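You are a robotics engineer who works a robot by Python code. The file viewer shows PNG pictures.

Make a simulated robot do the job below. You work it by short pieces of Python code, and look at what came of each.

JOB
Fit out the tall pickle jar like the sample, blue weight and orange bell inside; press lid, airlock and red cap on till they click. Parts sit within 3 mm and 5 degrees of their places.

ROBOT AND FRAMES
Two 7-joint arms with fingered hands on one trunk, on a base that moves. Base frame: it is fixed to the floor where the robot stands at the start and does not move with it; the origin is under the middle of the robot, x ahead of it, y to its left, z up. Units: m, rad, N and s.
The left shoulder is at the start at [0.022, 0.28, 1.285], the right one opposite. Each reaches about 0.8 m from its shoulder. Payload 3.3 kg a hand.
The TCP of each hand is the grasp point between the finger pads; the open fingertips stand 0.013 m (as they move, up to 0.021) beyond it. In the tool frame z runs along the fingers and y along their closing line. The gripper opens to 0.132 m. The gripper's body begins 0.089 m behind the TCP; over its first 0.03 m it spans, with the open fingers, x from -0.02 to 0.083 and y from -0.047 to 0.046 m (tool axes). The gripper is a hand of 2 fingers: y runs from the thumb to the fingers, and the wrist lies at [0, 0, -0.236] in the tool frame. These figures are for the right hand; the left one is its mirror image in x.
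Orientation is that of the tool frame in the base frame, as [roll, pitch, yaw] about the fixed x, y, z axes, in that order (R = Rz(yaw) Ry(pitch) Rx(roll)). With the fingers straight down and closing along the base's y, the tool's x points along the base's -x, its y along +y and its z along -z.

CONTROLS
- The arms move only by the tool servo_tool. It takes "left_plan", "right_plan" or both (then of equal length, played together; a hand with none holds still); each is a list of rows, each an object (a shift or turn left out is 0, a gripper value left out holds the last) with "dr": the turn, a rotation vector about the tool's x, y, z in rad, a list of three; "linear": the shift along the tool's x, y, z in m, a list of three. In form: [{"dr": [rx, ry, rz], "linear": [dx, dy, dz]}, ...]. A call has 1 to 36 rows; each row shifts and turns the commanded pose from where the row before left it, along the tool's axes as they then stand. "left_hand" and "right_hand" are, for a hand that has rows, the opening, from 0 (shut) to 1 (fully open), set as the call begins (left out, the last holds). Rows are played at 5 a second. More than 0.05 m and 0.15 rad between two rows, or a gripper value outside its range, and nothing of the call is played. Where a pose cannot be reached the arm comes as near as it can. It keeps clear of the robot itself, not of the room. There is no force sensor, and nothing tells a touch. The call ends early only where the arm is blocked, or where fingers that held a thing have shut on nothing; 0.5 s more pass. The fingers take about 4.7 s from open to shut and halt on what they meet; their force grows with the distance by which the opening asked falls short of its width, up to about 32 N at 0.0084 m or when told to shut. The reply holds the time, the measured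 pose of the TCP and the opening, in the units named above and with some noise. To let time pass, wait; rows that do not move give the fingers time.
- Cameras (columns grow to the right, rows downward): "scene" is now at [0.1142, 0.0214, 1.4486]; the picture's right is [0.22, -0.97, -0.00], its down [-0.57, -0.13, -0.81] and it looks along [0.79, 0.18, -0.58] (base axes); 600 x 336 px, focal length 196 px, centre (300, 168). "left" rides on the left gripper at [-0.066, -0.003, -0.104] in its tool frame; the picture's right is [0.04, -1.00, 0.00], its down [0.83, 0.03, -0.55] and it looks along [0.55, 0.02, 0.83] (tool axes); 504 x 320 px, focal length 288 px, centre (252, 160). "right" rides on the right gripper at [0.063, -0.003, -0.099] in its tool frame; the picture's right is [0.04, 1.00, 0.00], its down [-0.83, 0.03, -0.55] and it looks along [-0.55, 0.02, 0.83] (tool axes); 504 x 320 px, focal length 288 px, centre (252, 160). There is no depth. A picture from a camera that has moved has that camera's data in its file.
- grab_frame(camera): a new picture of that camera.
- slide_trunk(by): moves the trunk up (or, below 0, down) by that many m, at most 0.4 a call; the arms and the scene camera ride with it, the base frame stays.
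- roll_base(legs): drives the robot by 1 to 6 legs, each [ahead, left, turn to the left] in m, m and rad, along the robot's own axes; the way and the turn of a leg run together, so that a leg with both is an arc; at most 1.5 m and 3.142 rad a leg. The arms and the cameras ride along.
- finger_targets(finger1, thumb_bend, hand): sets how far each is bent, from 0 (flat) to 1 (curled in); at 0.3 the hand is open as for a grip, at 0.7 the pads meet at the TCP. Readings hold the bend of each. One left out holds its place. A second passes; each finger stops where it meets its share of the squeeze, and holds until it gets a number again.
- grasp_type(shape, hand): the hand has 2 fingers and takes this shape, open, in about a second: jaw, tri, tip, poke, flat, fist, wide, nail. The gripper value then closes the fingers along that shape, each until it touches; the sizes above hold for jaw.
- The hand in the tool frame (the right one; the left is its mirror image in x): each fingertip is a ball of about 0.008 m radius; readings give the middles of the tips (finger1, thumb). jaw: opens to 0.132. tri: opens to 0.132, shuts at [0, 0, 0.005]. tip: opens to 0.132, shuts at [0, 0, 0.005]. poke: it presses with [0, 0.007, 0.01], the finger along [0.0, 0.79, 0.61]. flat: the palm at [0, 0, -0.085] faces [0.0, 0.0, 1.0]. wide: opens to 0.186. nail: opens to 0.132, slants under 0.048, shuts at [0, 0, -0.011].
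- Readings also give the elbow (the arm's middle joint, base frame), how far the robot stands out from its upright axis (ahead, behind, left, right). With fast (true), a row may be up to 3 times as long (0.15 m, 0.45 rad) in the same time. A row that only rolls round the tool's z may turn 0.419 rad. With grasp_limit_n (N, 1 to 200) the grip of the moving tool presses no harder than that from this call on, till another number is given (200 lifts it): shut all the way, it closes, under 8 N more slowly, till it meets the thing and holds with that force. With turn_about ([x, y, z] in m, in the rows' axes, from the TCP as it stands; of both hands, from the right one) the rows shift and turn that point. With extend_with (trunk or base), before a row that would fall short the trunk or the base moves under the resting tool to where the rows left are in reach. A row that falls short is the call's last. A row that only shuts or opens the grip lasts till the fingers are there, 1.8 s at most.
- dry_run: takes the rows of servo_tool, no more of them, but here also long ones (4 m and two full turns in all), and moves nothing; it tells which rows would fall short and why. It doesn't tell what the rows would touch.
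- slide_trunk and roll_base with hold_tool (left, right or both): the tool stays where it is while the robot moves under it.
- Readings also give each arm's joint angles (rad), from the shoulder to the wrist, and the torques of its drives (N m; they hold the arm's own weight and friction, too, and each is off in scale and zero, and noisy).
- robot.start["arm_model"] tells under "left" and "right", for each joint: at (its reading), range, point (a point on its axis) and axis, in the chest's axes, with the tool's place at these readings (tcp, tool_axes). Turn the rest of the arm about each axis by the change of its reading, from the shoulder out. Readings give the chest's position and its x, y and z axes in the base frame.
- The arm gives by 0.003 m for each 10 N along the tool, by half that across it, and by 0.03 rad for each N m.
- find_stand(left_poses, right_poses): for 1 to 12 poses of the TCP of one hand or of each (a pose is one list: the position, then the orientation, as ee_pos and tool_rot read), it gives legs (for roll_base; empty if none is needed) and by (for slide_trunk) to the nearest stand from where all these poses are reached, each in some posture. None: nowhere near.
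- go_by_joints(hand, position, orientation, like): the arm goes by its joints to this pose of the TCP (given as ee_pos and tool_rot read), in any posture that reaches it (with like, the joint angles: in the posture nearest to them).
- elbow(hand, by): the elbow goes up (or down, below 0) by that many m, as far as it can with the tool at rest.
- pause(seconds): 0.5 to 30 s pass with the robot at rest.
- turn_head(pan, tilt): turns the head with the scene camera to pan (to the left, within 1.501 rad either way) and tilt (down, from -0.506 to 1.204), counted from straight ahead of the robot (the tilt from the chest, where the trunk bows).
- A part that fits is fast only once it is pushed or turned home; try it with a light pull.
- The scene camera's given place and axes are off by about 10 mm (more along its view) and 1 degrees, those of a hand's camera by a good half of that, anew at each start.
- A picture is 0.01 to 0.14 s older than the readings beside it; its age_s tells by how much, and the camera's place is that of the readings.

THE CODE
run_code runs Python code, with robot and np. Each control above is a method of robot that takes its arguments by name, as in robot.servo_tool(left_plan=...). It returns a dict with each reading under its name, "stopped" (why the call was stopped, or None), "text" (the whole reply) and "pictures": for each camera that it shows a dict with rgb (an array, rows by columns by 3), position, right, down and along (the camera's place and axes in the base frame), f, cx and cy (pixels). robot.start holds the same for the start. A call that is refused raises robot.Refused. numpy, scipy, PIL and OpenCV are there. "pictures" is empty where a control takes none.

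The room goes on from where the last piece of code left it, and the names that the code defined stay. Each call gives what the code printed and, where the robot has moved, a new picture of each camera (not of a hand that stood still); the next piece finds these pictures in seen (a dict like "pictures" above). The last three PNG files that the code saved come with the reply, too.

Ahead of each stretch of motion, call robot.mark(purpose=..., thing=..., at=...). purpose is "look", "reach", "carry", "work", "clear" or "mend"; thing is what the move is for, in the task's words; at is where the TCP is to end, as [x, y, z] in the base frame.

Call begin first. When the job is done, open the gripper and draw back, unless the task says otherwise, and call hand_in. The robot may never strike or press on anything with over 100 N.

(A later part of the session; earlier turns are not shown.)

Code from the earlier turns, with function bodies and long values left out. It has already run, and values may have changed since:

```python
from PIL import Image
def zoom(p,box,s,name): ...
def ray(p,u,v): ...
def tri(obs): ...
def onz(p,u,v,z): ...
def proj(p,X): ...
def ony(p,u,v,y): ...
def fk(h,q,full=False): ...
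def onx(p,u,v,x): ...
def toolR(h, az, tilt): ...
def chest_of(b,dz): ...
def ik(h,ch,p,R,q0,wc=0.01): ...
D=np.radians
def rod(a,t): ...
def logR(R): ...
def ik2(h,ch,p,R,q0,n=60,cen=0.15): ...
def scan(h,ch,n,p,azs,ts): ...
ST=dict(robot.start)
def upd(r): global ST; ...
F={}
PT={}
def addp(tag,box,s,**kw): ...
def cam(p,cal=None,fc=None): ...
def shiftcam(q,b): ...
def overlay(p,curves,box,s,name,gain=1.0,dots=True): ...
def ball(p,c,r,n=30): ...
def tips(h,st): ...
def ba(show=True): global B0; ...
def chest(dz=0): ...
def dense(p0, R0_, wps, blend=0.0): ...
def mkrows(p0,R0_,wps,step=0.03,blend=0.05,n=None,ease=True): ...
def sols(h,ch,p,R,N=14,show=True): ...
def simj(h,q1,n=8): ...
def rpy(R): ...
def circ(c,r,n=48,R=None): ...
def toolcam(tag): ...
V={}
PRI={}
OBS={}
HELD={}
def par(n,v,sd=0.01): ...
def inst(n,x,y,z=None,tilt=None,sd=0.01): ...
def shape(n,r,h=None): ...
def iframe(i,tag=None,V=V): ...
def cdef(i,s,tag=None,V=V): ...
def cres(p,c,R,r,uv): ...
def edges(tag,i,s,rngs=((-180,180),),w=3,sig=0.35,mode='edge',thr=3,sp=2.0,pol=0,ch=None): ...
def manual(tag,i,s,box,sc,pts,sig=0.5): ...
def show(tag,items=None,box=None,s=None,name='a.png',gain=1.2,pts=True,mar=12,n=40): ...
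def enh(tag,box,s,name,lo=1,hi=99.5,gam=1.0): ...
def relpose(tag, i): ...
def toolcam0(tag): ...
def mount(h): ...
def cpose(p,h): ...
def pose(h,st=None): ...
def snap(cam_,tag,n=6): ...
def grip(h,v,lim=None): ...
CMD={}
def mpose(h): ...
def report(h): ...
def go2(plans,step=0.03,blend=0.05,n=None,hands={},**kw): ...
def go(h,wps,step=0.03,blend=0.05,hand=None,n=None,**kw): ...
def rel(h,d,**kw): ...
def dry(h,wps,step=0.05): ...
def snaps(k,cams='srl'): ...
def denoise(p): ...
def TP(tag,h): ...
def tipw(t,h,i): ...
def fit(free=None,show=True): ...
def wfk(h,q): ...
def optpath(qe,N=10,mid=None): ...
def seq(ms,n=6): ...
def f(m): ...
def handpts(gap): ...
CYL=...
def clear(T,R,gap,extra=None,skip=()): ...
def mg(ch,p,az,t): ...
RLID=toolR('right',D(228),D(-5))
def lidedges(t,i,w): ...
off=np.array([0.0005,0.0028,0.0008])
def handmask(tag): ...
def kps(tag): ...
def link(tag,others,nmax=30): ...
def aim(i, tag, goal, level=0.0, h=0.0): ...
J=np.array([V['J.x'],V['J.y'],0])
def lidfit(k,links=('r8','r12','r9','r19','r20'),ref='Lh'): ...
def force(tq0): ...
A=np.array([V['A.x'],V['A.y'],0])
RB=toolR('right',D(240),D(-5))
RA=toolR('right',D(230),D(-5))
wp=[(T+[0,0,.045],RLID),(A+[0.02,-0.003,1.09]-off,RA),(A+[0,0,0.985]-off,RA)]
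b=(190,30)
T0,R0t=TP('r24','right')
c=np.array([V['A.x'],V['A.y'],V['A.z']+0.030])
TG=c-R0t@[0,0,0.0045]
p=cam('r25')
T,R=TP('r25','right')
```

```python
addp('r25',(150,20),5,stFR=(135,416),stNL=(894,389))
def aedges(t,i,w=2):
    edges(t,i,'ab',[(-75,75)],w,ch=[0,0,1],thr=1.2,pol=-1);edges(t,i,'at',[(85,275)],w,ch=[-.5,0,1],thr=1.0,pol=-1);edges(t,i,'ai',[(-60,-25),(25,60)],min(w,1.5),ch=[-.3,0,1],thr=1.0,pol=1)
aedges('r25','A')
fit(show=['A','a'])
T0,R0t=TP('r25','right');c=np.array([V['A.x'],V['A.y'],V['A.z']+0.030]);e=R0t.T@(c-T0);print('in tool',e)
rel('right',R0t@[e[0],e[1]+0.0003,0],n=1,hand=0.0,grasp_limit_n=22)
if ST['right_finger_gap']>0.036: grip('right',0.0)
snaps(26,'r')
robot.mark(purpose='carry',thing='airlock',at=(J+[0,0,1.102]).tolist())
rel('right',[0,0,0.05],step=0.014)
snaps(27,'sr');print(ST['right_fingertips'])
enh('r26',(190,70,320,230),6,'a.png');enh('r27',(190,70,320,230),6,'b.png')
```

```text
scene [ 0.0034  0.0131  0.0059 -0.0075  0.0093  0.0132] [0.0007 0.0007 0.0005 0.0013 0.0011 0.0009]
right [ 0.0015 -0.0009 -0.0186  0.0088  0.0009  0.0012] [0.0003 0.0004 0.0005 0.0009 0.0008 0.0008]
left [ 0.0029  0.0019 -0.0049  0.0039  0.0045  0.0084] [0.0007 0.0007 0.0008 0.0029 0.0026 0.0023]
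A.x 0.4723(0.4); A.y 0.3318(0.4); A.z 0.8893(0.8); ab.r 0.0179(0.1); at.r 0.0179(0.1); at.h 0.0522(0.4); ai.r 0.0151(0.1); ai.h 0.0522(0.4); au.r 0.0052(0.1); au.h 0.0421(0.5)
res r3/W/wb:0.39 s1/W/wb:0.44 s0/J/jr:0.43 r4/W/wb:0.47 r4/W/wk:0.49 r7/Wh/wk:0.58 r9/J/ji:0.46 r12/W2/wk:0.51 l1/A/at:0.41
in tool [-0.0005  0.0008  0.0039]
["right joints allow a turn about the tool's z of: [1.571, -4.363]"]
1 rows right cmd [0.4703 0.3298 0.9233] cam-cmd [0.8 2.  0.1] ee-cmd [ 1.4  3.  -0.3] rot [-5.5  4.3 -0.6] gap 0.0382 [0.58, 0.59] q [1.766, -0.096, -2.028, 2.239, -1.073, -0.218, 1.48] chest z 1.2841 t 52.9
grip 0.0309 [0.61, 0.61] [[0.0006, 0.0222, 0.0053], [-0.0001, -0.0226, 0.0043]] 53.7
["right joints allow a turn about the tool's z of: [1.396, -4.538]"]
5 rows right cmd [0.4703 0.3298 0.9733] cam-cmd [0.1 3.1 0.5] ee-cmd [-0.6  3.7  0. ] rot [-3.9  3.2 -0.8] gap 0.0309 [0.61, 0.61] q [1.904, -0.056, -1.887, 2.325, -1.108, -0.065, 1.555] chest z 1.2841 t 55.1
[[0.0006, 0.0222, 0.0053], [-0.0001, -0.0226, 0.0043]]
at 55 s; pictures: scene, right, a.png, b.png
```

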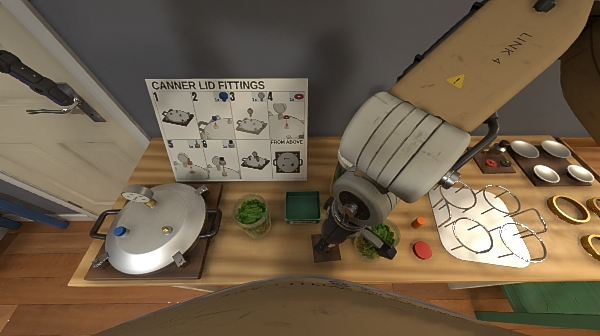

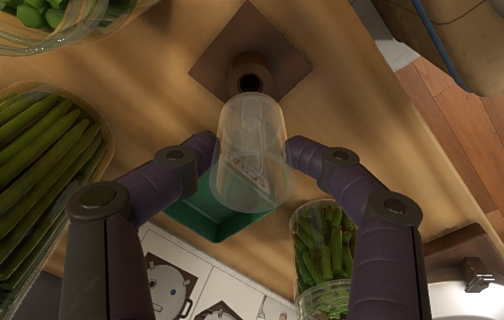

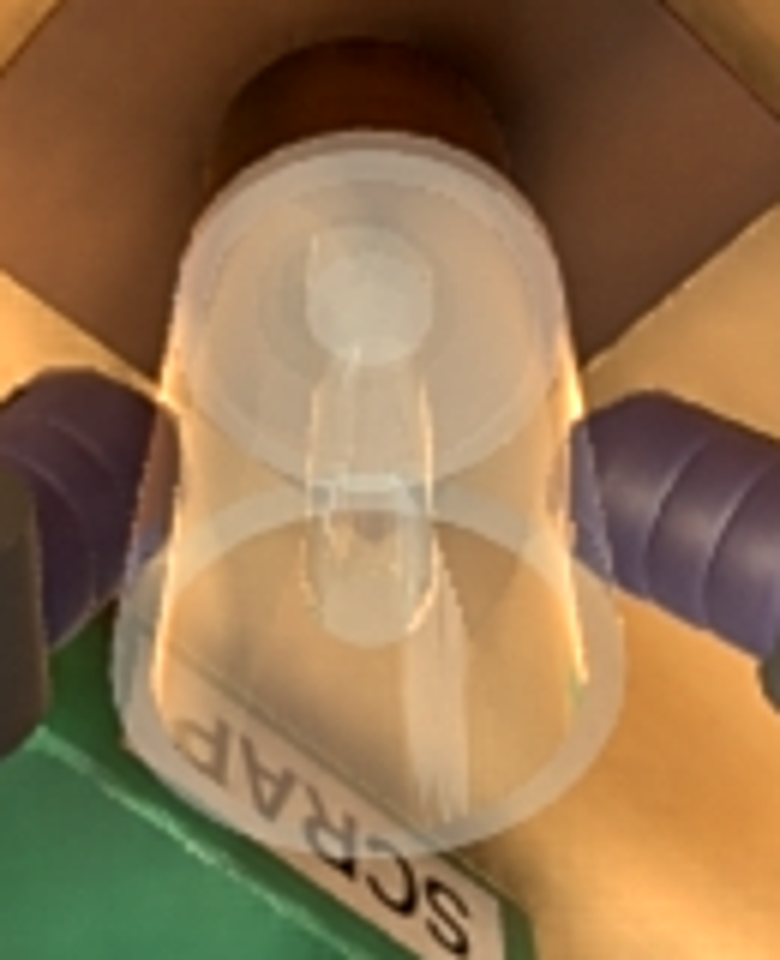

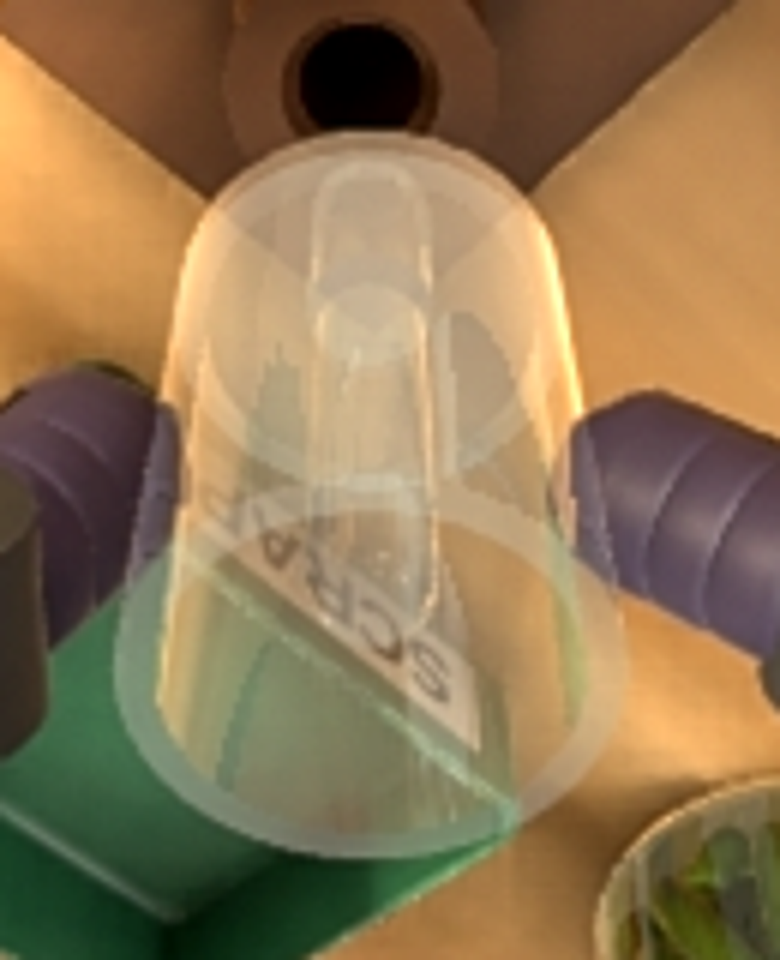

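```python
T,R=TP('r27','right');HELD['Ah']=('right',T,R);c=T+R@[0,0,0.004];inst('Ah',c[0],c[1],c[2]-0.030,0.02)
shape('as',0.006,-0.02);PRI['as.h']=(-0.02,0.01)
for w in(3,1.5):
    aedges('r27','Ah',w);aedges('r26','Ah',w)
    edges('r27','Ah','at',[(85,275)],w,ch=[0,0,1],thr=1.0,pol=-1)
    fit(['Ah.'],w<2)
manual('r27','Ah','as',(190,70),6,[(372,159),(340,168),(404,168),(315,205),(430,205)],0.4)
fit(['as.'])
c,R=iframe('Ah','r27');print(c-T,R[:,2])
show('r27',box=(190,70,320,230),s=6,gain=1.5)
```

```text
Ah.x 0.4695(0.1); Ah.y 0.3334(0.1); Ah.z 0.9410(0.1); Ah.a 0.0005(1.2); Ah.b -0.0026(1.2)
res r27/Ah/ab:0.10 r27/Ah/at:0.12 r27/Ah/ai:0.22 r26/Ah/ab:0.08 r26/Ah/at:0.13 r26/Ah/ai:0.15
as.r 0.0060(0.2); as.h -0.0195(0.7)
res r27/Ah/as:0.17
[-0.0005  0.0002 -0.0325] [-0.0026 -0.0005  1.    ]
a.png r27 (190, 70, 320, 230) 6
at 55 s; pictures: a.png
```

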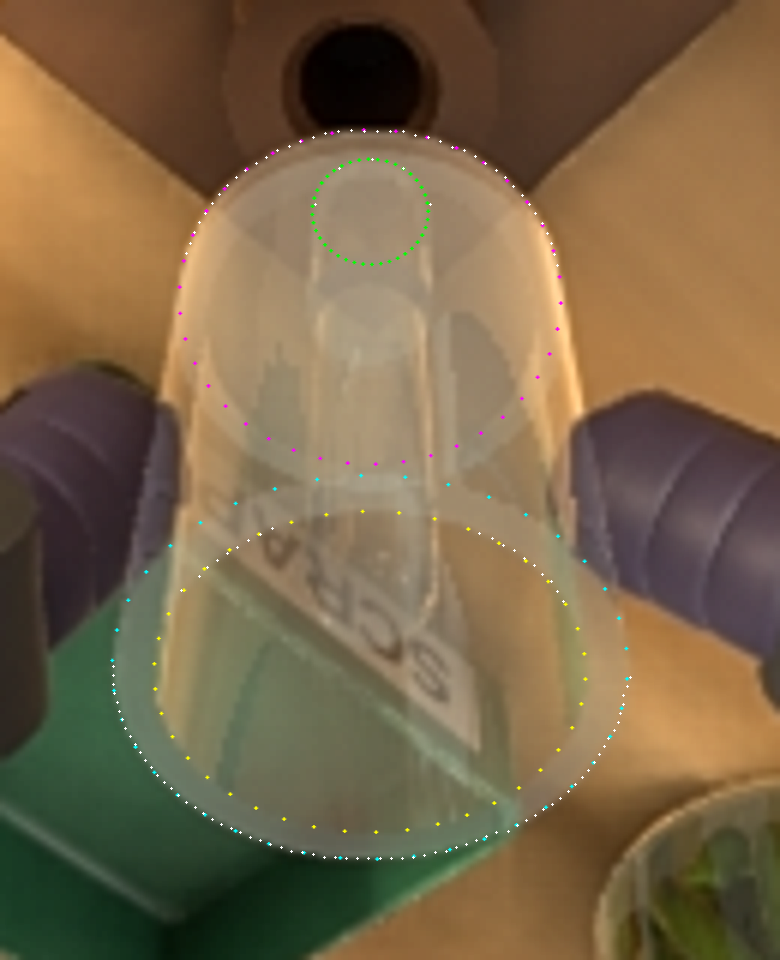

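```python
LJ=np.array([V['L23.x'],V['L23.y'],0])
Tn,Rn=aim('Ah','r27',LJ+[0,0,1.102])
wp=[(CMD['right'][0]+[0.04,-0.012,0.165],RA),(Tn+[-0.02,0.007,0.012],RA),(Tn,RA)]
print(min(min(clear(T_,R_,0.031,np.array([[*(T_+[0,0,-.047]),.006],[*(T_+[0,0,-.025]),.02]])).values(),default=1) for T_,R_ in mkrows(*CMD['right'],wp,0.01)[1]))
dry('right',wp,0.03)
go('right',wp,step=0.033)
snaps(28,'sr')
show('r28',[('L23',s) for s in('lt','bt','go')]+[('Ah','ab'),('Ah','at'),('Ah','as')],box=(150,0,360,230),s=5,gain=1.2)
show('s28',[('L23',s) for s in('lt','go')]+[('Ah','ab'),('Ah','at'),('Ah','as')],name='b.png')
```

```text
0.013
11 every row is in reach
right fingertips at the last pose, as now bent (base frame): [[0.625, 0.287, 1.129], [0.661, 0.257, 1.13]]
["right joints allow a turn about the tool's z of: [2.269, -3.84]"]
12 rows right cmd [0.6422 0.2681 1.1343] cam-cmd [ 1.6  1.8 -0.2] ee-cmd [1.  1.1 0. ] rot [-2.4  0.8  1.4] gap 0.0309 [0.61, 0.61] q [2.297, 0.323, -1.976, 1.82, -1.175, 0.559, 0.723] chest z 1.2837 t 58.1
a.png r28 (150, 0, 360, 230) 5
b.png s28 (326, 99, 397, 183) 11
at 58 s; pictures: scene, right, a.png, b.png
```

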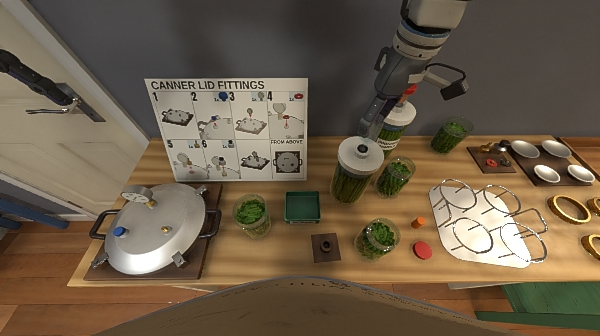

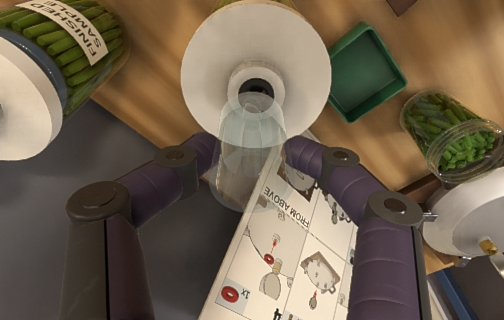

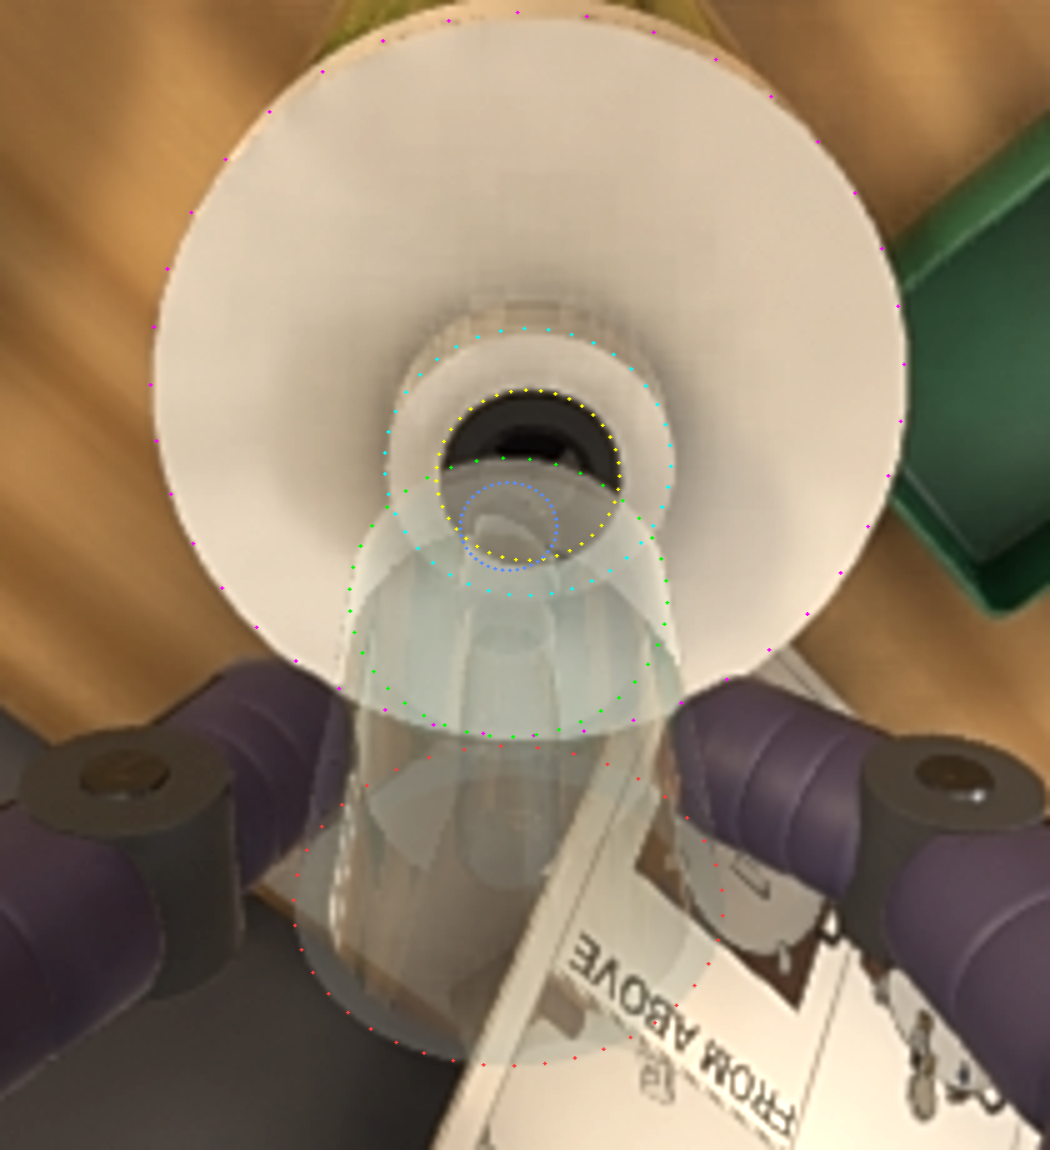

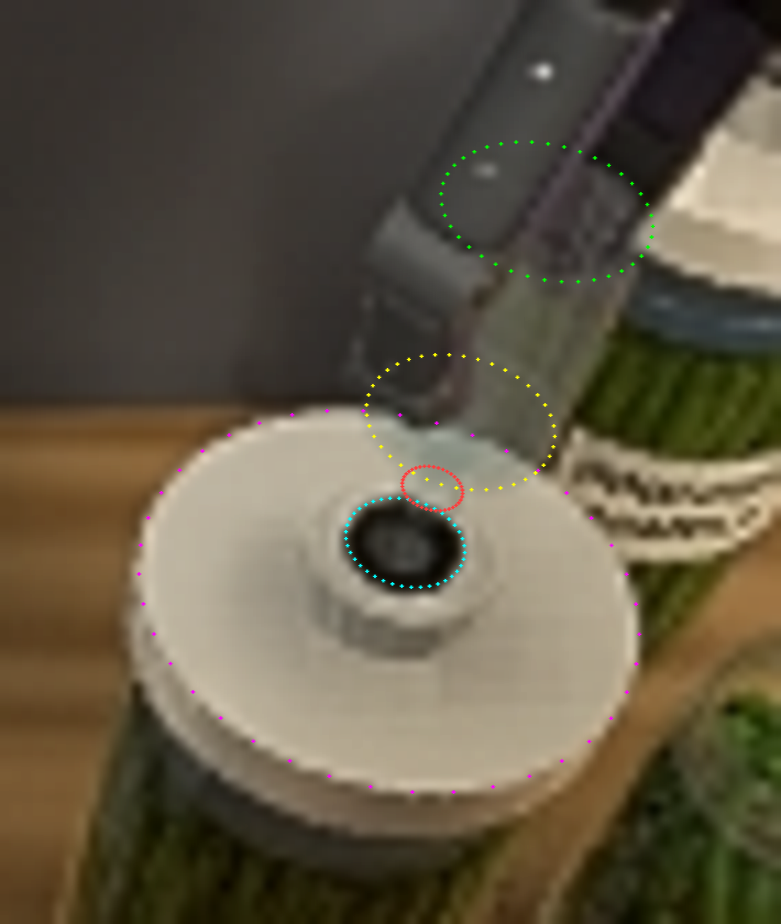

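```python
inst('LJ',V['L23.x'],V['L23.y'],V['L23.z'],sd=0.002)
def ljfit(k,i='LJ',full=True,far=120,shw=()):
    r,s='r%d'%k,'s%d'%k
    link(r,['r8','r12','r19','r20']+(['r28'] if k>28 else []),20)
    for w in(4,1.5):
        edges(r,i,'lt',[(65,far),(-far,-65)],w);edges(r,i,'lb',[(-45,45)],min(w,2.5),ch=[0,0,1],pol=-1)
        edges(s,i,'lt',[(75,100),(-150,-80)],min(w,2));edges(s,i,'lb',[(-65,65)],min(w,2))
        import io,contextlib
        with contextlib.redirect_stdout(io.StringIO()): fit(show=False)
    print(i,iframe(i)[0],{k_[2]+k_[0][0]:round(float(np.median(np.abs(cres(cam(k_[0]),*cdef(k_[1],k_[2],k_[0]),v[0])))),2) for k_,v in OBS.items() if k_[0] in(r,s)},'tcp-cmd',TP(r,'right')[0]-F[r]['cmd']['right'][0])
edges('r28','LJ','go',[(60,300)],2.5,pol=1)
ljfit(28,far=135)
c,R=iframe('Ah','r28');print('tip rel hole',c-0.0195*R[:,2]-cdef('LJ','go')[0],R[:,2])
H=cdef('LJ','go')[0]
go('right',[aim('Ah','r28',H+[0,0,0.0025],0.7,-0.0195)],step=0.006)
snaps(29,'sr');ljfit(29)
c,R=iframe('Ah','r29');print('tip rel hole',c-0.0195*R[:,2]-cdef('LJ','go')[0],R[:,2])
show('r29',[('LJ',s) for s in('lt','bt','go','gi')]+[('Ah','ab'),('Ah','as')],box=(200,60,305,150),s=10,gain=1.2)
```

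```text
r28 linked 20 left/right 6 7
LJ [0.6412 0.2716 1.0368] {'gor': 0.09, 'ltr': 0.1, 'lbr': 0.07, 'lts': 0.09, 'lbs': 0.07} tcp-cmd [ 0.0011  0.0009 -0.0007]
tip rel hole [ 0.0017 -0.0024  0.0138] [-0.003  -0.0017  1.    ]
["right joints allow a turn about the tool's z of: [2.269, -3.84]"]
2 rows right cmd [0.6406 0.2706 1.123 ] cam-cmd [ 0.   2.3 -1.8] ee-cmd [ 1.1  2.7 -1. ] rot [-3.4 -2.8  1.5] gap 0.0309 [0.61, 0.61] q [2.271, 0.318, -1.97, 1.843, -1.162, 0.524, 0.75] chest z 1.2837 t 58.9
r29 linked 20 left/right 7 8
LJ [0.6413 0.2716 1.0368] {'ltr': 0.08, 'lbr': 0.07, 'lts': 0.05, 'lbs': 0.09} tcp-cmd [ 0.0004  0.0022 -0.0003]
tip rel hole [-0.0005  0.0013  0.0029] [-0.0064 -0.0008  1.    ]
a.png r29 (200, 60, 305, 150) 10
at 59 s; pictures: scene, right, a.png
```

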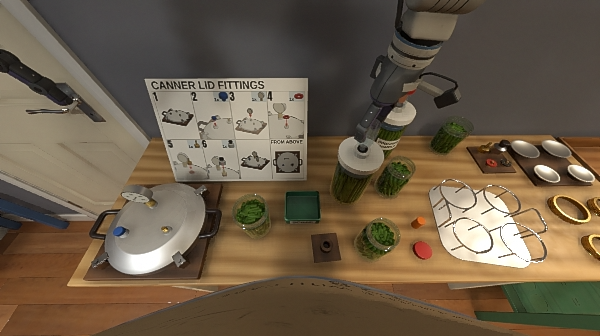

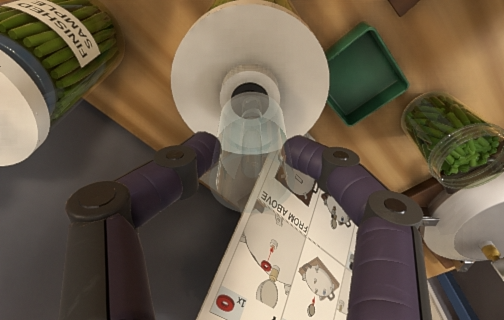

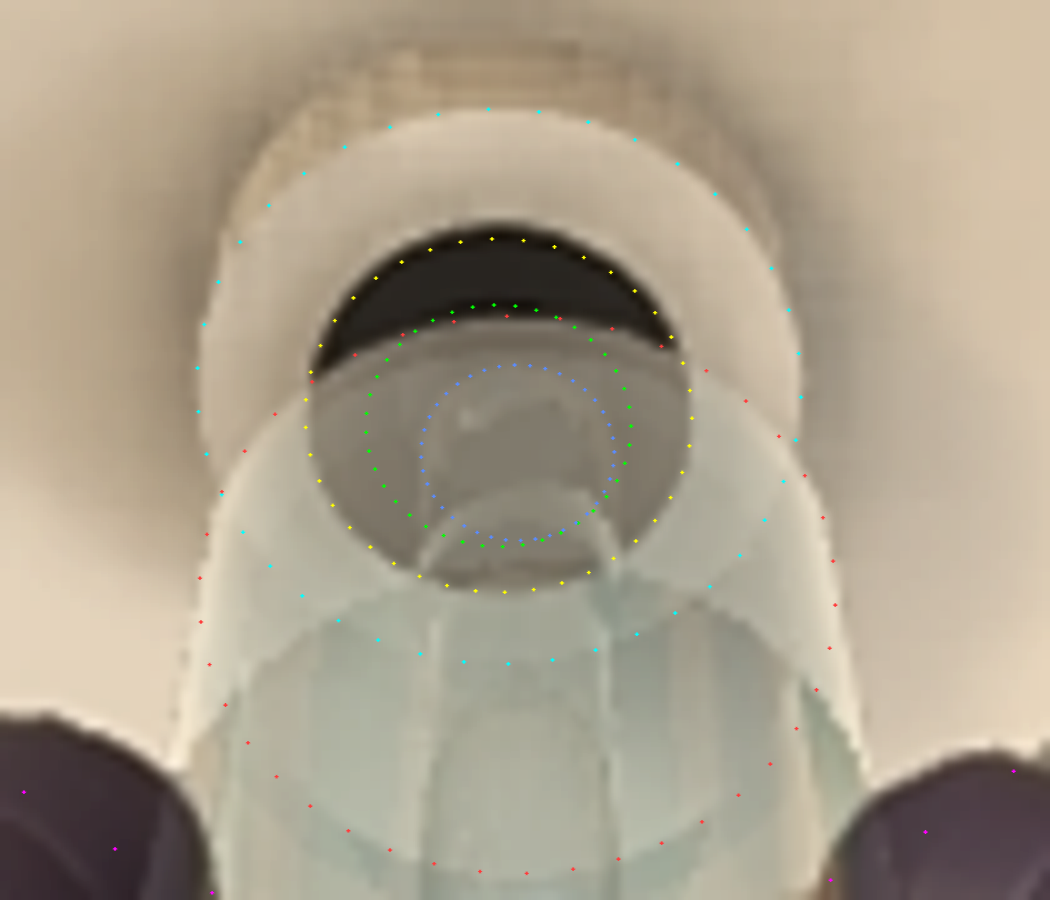

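```python
tq0=np.array(ST['right_joint torques']);H=cdef('LJ','go')[0]
e=np.array([-0.0001,0.0002,0])
go('right',[aim('Ah','r29',H+e+[0,0,0.0012],0.5,-0.0195),aim('Ah','r29',H+e+[0,0,-0.0165],0.5,-0.0195)],step=0.004,blend=0.001)
force(tq0)
snaps(30,'sr');ljfit(30,far=110)
c,R=iframe('Ah','r30');print('body rel grommet',c-cdef('LJ','go')[0],R[:,2])
show('r30',[('LJ',s) for s in('lt','bt','go')]+[('Ah','ab'),('Ah','at')],box=(180,60,325,225),s=6,gain=1.2)
```

```text
["right joints allow a turn about the tool's z of: [2.269, -3.84]"]
7 rows right cmd [0.6412 0.2695 1.1036] cam-cmd [ 0.6  3.  -0.9] ee-cmd [0.2 2.4 1.2] rot [-2.7  1.6 -0.1] gap 0.0309 [0.61, 0.61] q [2.225, 0.319, -1.983, 1.854, -1.147, 0.48, 0.759] chest z 1.2837 t 60.6
force by hand ~ [-1.5  1.   0.2] dtau [ 0.17 -1.24  0.46  0.47  0.29  0.32  0.02]
r30 linked 20 left/right 9 5
LJ [0.6413 0.2717 1.0368] {'ltr': 0.11, 'lbr': 0.1, 'lts': 0.09, 'lbs': 0.09} tcp-cmd [-0.0001  0.0022  0.    ]
body rel grommet [-0.0009  0.0001  0.0034] [0.002  0.0002 1.    ]
a.png r30 (180, 60, 325, 225) 6
at 61 s; pictures: scene, right, a.png
```

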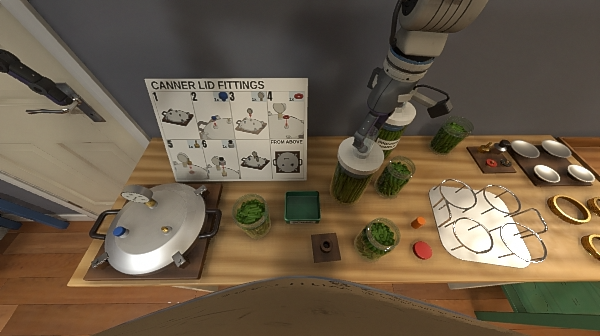

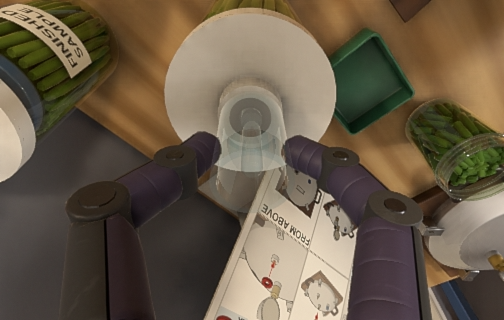

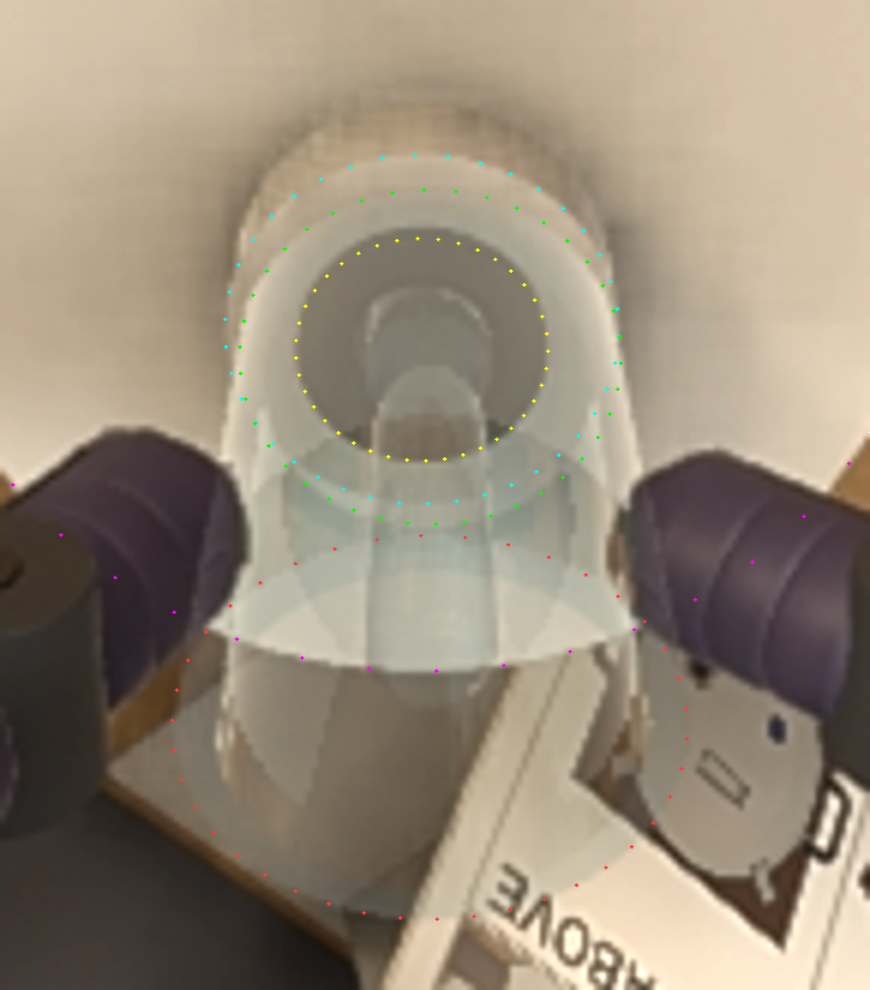

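```python
robot.mark(purpose='work',thing='airlock',at=(H+[0,0,0.0325]).tolist())
NEU=(CMD['right'][0]+[0.0005,0,-0.0034],CMD['right'][1])
go('right',[(NEU[0]+[0,0,-0.0075],NEU[1])],step=0.003)
force(tq0);print(ST['right_fingertips'])
snaps(31,'sr');ljfit(31,far=105)
c,R=iframe('Ah','r31');print('body rel grommet',c-cdef('LJ','go')[0],R[:,2])
show('r31',[('LJ',s) for s in('lt','bt','go')]+[('Ah','ab'),('Ah','at')],box=(180,60,325,225),s=6,gain=1.2)
```

```text
["right joints allow a turn about the tool's z of: [2.269, -3.84]"]
5 rows right cmd [0.6417 0.2695 1.0927] cam-cmd [0.7 2.  6.1] ee-cmd [2.2 2.  5.4] rot [-1.3 -1.3  0.5] gap 0.0318 [0.62, 0.61] q [2.211, 0.319, -1.988, 1.85, -1.141, 0.463, 0.752] chest z 1.2834 t 61.8
force by hand ~ [  1.4   3.6 -19.1] dtau [-6.34 -2.75 -3.03  1.61  0.65 -0.1  -0.06]
[[-0.0003, 0.0227, 0.004], [0.0001, -0.0214, 0.0043]]
r31 linked 20 left/right 9 6
LJ [0.6414 0.2717 1.0367] {'ltr': 0.09, 'lbr': 0.09, 'lts': 0.1, 'lbs': 0.1} tcp-cmd [0.0004 0.002  0.006 ]
body rel grommet [ 0.0002  0.     -0.0014] [-0.0016 -0.0017  1.    ]
a.png r31 (180, 60, 325, 225) 6
at 62 s; pictures: scene, right, a.png
```

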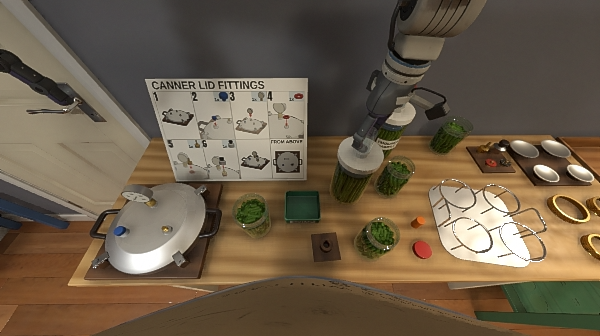

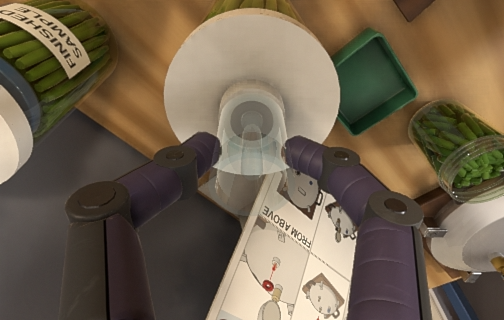

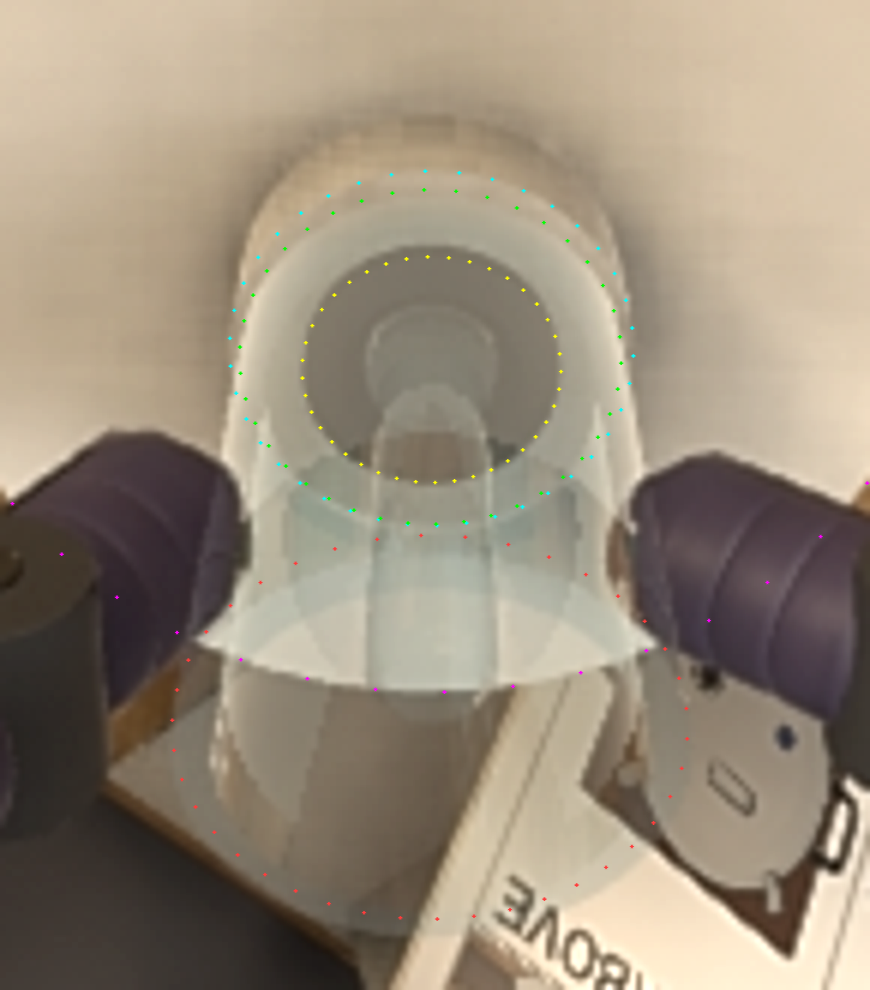

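```python
rel('right',[0,0,0.0087],step=0.004)
force(tq0);print(ST['right_fingertips'])
snaps(32,'sr');ljfit(32,far=105)
for k in(30,31,32):
    i='A%d'%k;t='r%d'%k;inst(i,V['LJ.x'],V['LJ.y'],1.0678 if k>30 else 1.0705,sd=0.003);par(i+'.x',V['LJ.x'],0.0002);par(i+'.y',V['LJ.y'],0.0002)
    edges(t,i,'at',[(110,180)],3,ch=[0,0,1],thr=0.7,pol=-1);edges(t,i,'ai',[(-55,-25),(25,55)],3,ch=[1,0,0],thr=0.7,pol=1)
    fit([i+'.'])
show('r32',[('LJ',s) for s in('bt','go')]+[('A32','ab'),('A32','at'),('A32','ai')],box=(180,60,325,225),s=6,gain=1.2)
```

```text
["right joints allow a turn about the tool's z of: [2.269, -3.84]"]
3 rows right cmd [0.6417 0.2695 1.1014] cam-cmd [ 0.   1.2 -0.2] ee-cmd [ 1.7  3.1 -1.1] rot [-3.4  3.6  1.5] gap 0.0316 [0.61, 0.61] q [2.217, 0.319, -1.984, 1.847, -1.148, 0.475, 0.75] chest z 1.2844 t 62.6
force by hand ~ [0.6 0.8 2.2] dtau [ 1.1  -0.99  0.7  -0.61  0.22 -0.19 -0.02]
[[-0.0002, 0.0239, 0.0045], [0.0001, -0.0214, 0.0043]]
r32 linked 20 left/right 8 7
LJ [0.6415 0.2717 1.0367] {'ltr': 0.1, 'lbr': 0.09, 'lts': 0.1, 'lbs': 0.1} tcp-cmd [ 0.0005  0.002  -0.0013]
A30.x 0.6414(0.2); A30.y 0.2709(0.2); A30.z 1.0712(0.2)
res r30/A30/at:0.40 r30/A30/ai:1.29
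A31.x 0.6416(0.1); A31.y 0.2718(0.2); A31.z 1.0681(0.2)
res r31/A31/at:0.27 r31/A31/ai:1.72
A32.x 0.6419(0.2); A32.y 0.2703(0.2); A32.z 1.0688(0.3)
res r32/A32/at:0.29 r32/A32/ai:0.49
a.png r32 (180, 60, 325, 225) 6
at 63 s; pictures: scene, a.png
```

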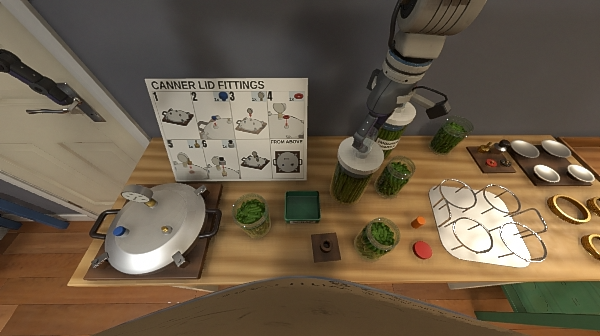

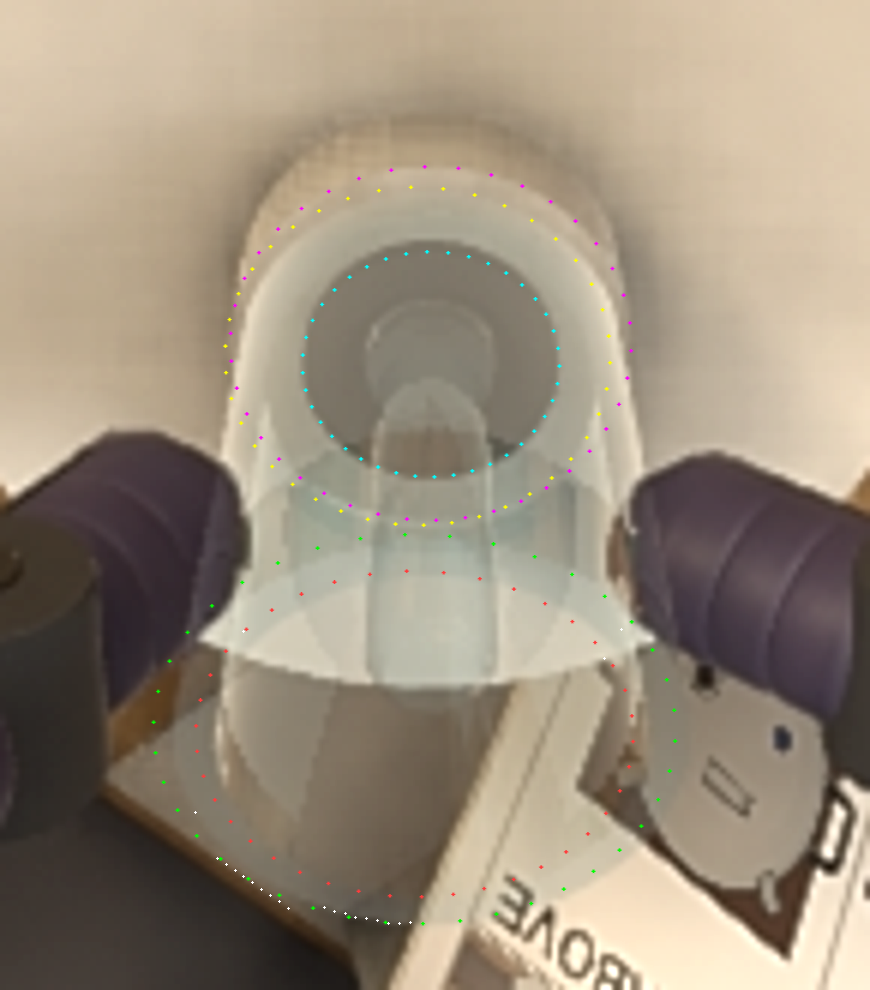

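```python
rel('right',[0,0,0.002],n=1)
force(tq0);print(ST['right_fingertips'])
for k in [k for k in OBS if k[1] in('A30','A31','A32')]:OBS.pop(k)
snaps(33,'sr');ljfit(33,far=105)
ims=[]
for k in(30,31,33):
    a=F['r%d'%k]['rgb'][75:225,205:300].astype(float);a=np.clip((a-30)/170,0,1)**0.9*255
    ims.append(np.array(Image.fromarray(a.astype(np.uint8)).resize((95*5,150*5),Image.BICUBIC)))
Image.fromarray(np.hstack(ims)).save('a.png')
for k in(30,31,32,33):print(k,TP('r%d'%k,'right')[0])
```

```text
["right joints allow a turn about the tool's z of: [2.269, -3.84]"]
1 rows right cmd [0.6417 0.2695 1.1034] cam-cmd [-0.2  0.3 -1.9] ee-cmd [ 0.7  3.1 -1.7] rot [-4.   6.4  1.1] gap 0.0313 [0.61, 0.61] q [2.218, 0.319, -1.981, 1.848, -1.15, 0.476, 0.752] chest z 1.2832 t 63.2
force by hand ~ [1.1 0.7 5.6] dtau [ 2.52  0.18  1.48 -0.78  0.27 -0.39  0.  ]
[[-0.0002, 0.0239, 0.0045], [0.0, -0.0229, 0.0032]]
r33 linked 20 left/right 8 6
LJ [0.6415 0.2717 1.0367] {'ltr': 0.06, 'lbr': 0.08, 'lts': 0.01, 'lbs': 0.1} tcp-cmd [ 0.0005  0.002  -0.0023]
30 [0.6413 0.2717 1.1036]
31 [0.6422 0.2716 1.0988]
32 [0.6422 0.2715 1.1002]
33 [0.6422 0.2716 1.1011]
at 63 s; pictures: scene, a.png
```

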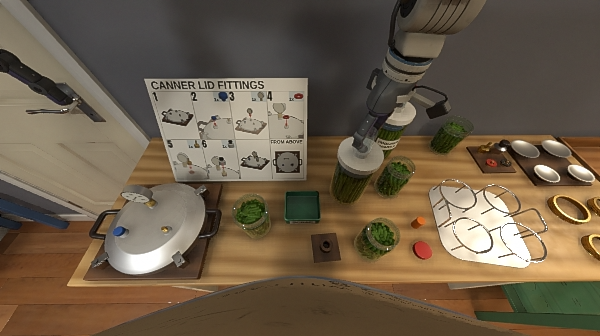

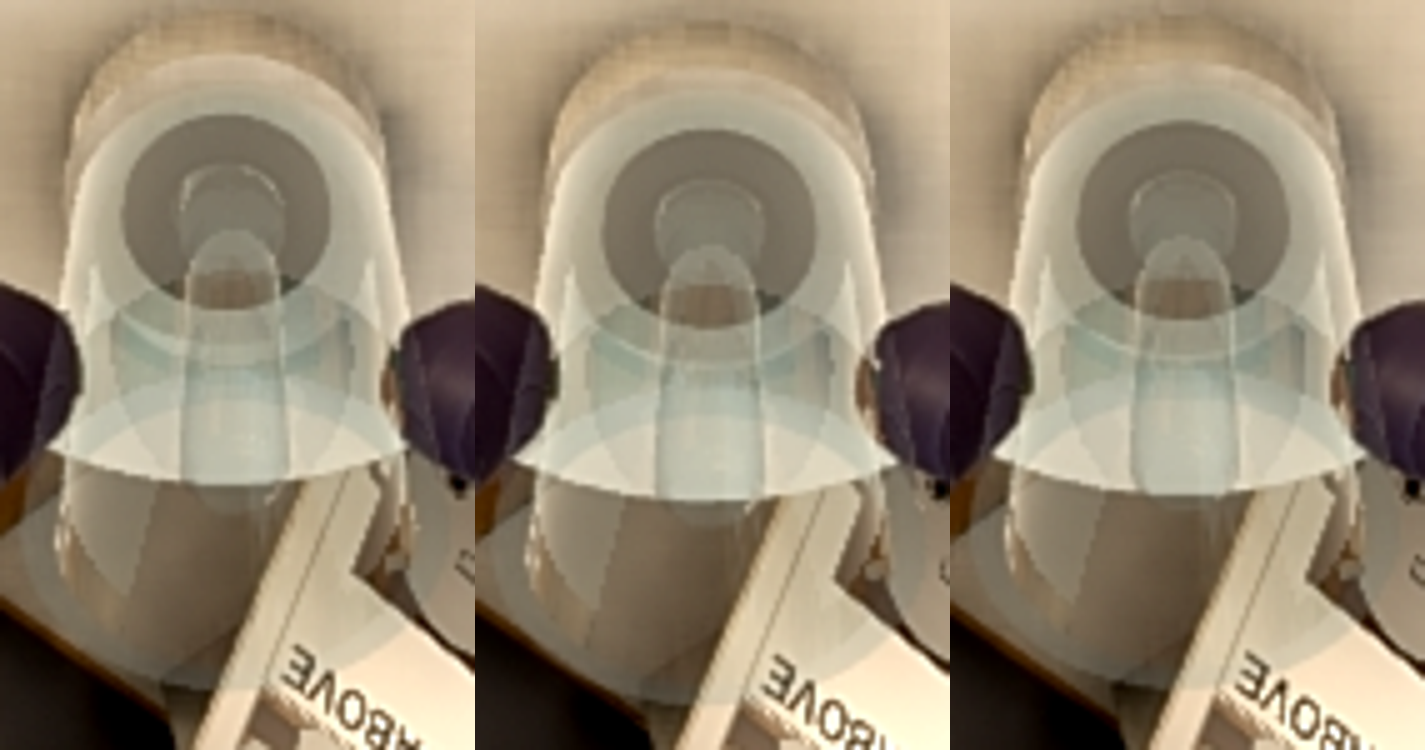

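```python
inst('B',0.552,0.081);shape('et',0.0105,0.035);shape('eb',0.0105)
inst('C',0.482,0.082);shape('ct',0.022,0.012);shape('cb',0.022)
PT.pop('bell',None);PT.pop('cap',None);PT.pop('scap',None)
RED=[0.5,-1,0];ORG=[0.5,-0.3,-1]
inst('SC',V['SL.x'],V['SL.y'],1.112);par('SC.x',V['SL.x'],0.0003);par('SC.y',V['SL.y'],0.0003)
inst('SB',V['SL.x'],V['SL.y'],1.078);par('SB.x',V['SL.x'],0.0003);par('SB.y',V['SL.y'],0.0003)
for w in(3,1.5):
    for t in('r0','r1','s1','s19'):
        edges(t,'B','et',[(90,270)],w,ch=ORG,sp=1,pol=-1);edges(t,'B','eb',[(-80,80)],w,ch=ORG,sp=1,pol=-1)
    for t in('s0','s1','s19'):
        edges(t,'C','ct',[(90,270)],w,ch=RED,sp=1,pol=-1);edges(t,'C','cb',[(-80,80)],w,ch=RED,sp=1,pol=-1)
    for t in('r0','r1'):edges(t,'C','ct',[(90,270)],w,ch=RED,sp=1,pol=-1)
    for t in('s0','s1','s15'):
        edges(t,'SC','ct',[(90,270)],w,ch=RED,sp=1,pol=-1);edges(t,'SC','cb',[(-80,-35),(35,80)],w,ch=RED,sp=1,pol=-1)
    edges('r13','SC','ct',[(-170,-90)],w,ch=RED,sp=1,pol=-1);edges('r13','SC','cb',[(-80,-20)],w,ch=RED,sp=1,pol=-1)
    edges('r13','SB','eb',[(-80,10)],w+1,ch=ORG,sp=1,pol=-1)
    fit(['B.','C.','SC.','SB.','e','c'],w<2)
show('r13',[('SC','ct'),('SC','cb'),('SB','eb'),('SB','et'),('SL','go'),('SL','bt')],box=(0,170,70,310),s=7);show('r1',[('B','et'),('B','eb')],name='b.png');show('s19',[('B','et'),('B','eb'),('C','ct'),('C','cb')],name='c.png')
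```

```text
B.x 0.5510(0.1); B.y 0.0812(0.1); et.r 0.0105(0.2); et.h 0.0350(0.3); eb.r 0.0109(0.1); C.x 0.4821(0.1); C.y 0.0828(0.1); ct.r 0.0204(0.1); ct.h 0.0126(0.1); cb.r 0.0211(0.1); SC.x 0.8105(0.2); SC.y 0.1563(0.1); SC.z 1.1112(0.1); SB.x 0.8098(0.3); SB.y 0.1561(0.2); SB.z 1.0793(0.1)
res r0/B/et:0.10 r0/B/eb:0.25 r1/B/et:0.24 r1/B/eb:0.20 s1/B/et:0.18 s1/B/eb:0.11 s19/B/et:0.25 s19/B/eb:0.11 s0/C/ct:0.09 s0/C/cb:0.05 s1/C/ct:0.13 s1/C/cb:0.12 s19/C/ct:0.17 s19/C/cb:0.09 r0/C/ct:0.12 r1/C/ct:0.13 s0/SC/ct:0.13 s0/SC/cb:0.42 s1/SC/ct:0.15 s1/SC/cb:0.20 s15/SC/ct:0.04 s15/SC/cb:0.20 r13/SC/ct:0.49 r13/SC/cb:0.09 r13/SB/eb:0.05
a.png r13 (0, 170, 70, 310) 7
b.png r1 (376, 24, 429, 71) 14
c.png s19 (398, 204, 443, 271) 14
at 63 s; pictures: a.png, b.png, c.png
```

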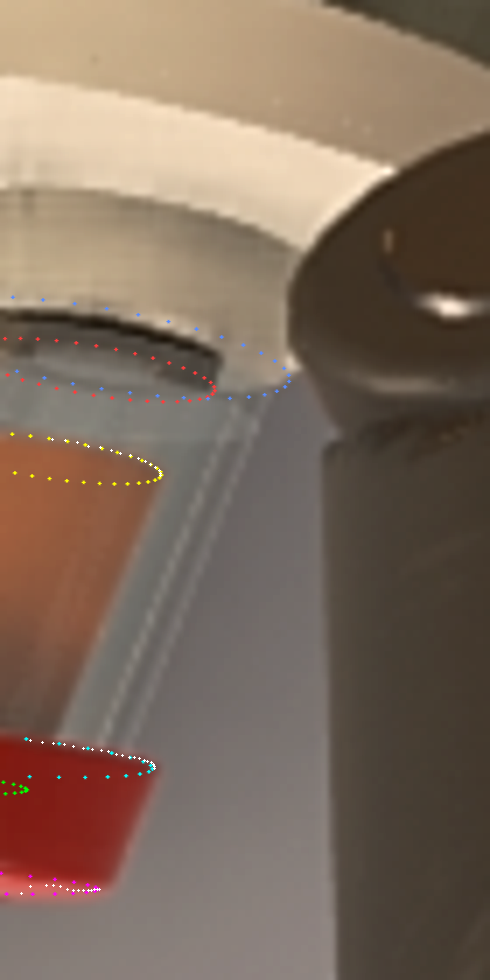

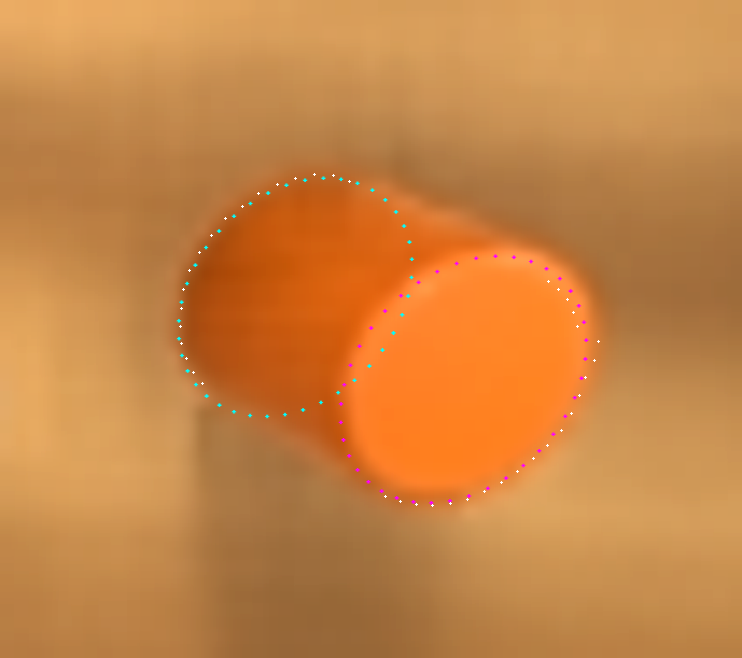

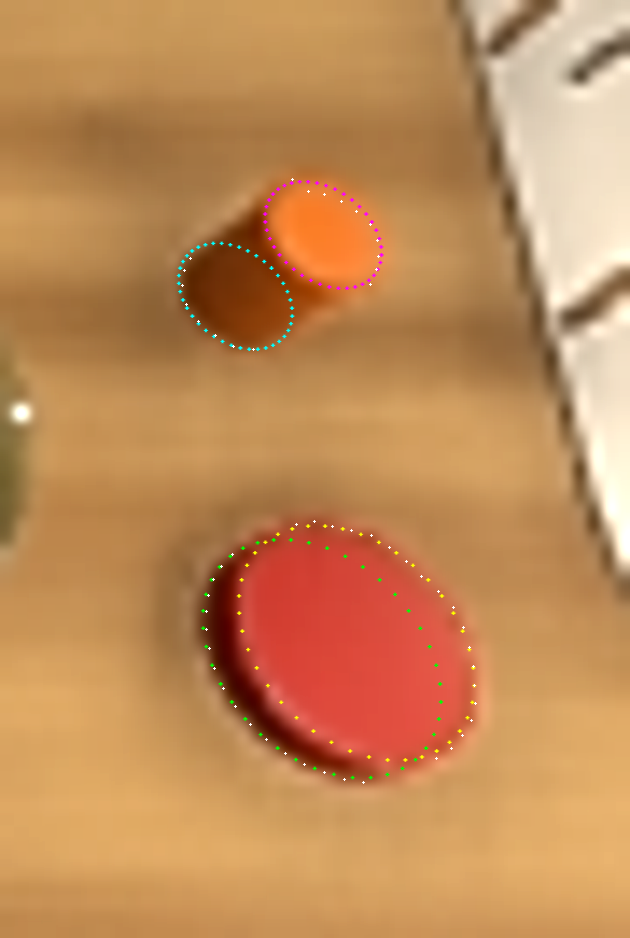

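```python
robot.mark(purpose='clear',thing='airlock',at=(LJ+[0,0,1.155]).tolist())
rel('right',[0,0,-0.0025],n=2,hand=0.39)
r=upd(robot.slide_trunk(by=0.055));print(ST['chest position'],ST['right_finger_gap'])
CMD['right']=(CMD['right'][0]+[0,0,0.055],CMD['right'][1]);report('right')
snaps(34,'sr');ljfit(34,far=115)
inst('AJ',V['LJ.x'],V['LJ.y'],1.068,0.02,sd=0.002);par('AJ.x',V['LJ.x'],0.0006);par('AJ.y',V['LJ.y'],0.0006)
show('r34',[('LJ',s) for s in('bt','go')]+[('AJ',s) for s in('ab','at','ai','au')],gain=1.2)
enh('r34',(205,40,305,170),8,'b.png')
```

```text
["right joints allow a turn about the tool's z of: [2.269, -3.84]"]
2 rows right cmd [0.6417 0.2695 1.1009] cam-cmd [0.9 2.1 0.2] ee-cmd [0.6 2.7 1.2] rot [-3.5  3.9  0.5] gap 0.0465 [0.56, 0.56] q [2.218, 0.321, -1.979, 1.854, -1.148, 0.473, 0.756] chest z 1.2834 t 64.0
[0.2539, 0.3857, 1.34] 0.052
right cmd [0.6417 0.2695 1.1559] cam-cmd [ 0.2  2.  -1. ] ee-cmd [ 1.1  3.5 -1.2] rot [-2.8  5.4  3. ] gap 0.052 [0.54, 0.54] q [2.0, 0.358, -1.676, 1.796, -1.459, 0.351, 0.672] chest z 1.34 t 65.2
r34 linked 20 left/right 9 4
LJ [0.6412 0.2719 1.0367] {'ltr': 0.1, 'lbr': 0.1, 'lts': 0.03, 'lbs': 0.1} tcp-cmd [ 0.0005  0.0028 -0.0015]
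a.png r34 (207, 42, 294, 157) 8
at 65 s; pictures: scene, right, left, a.png, b.png
```

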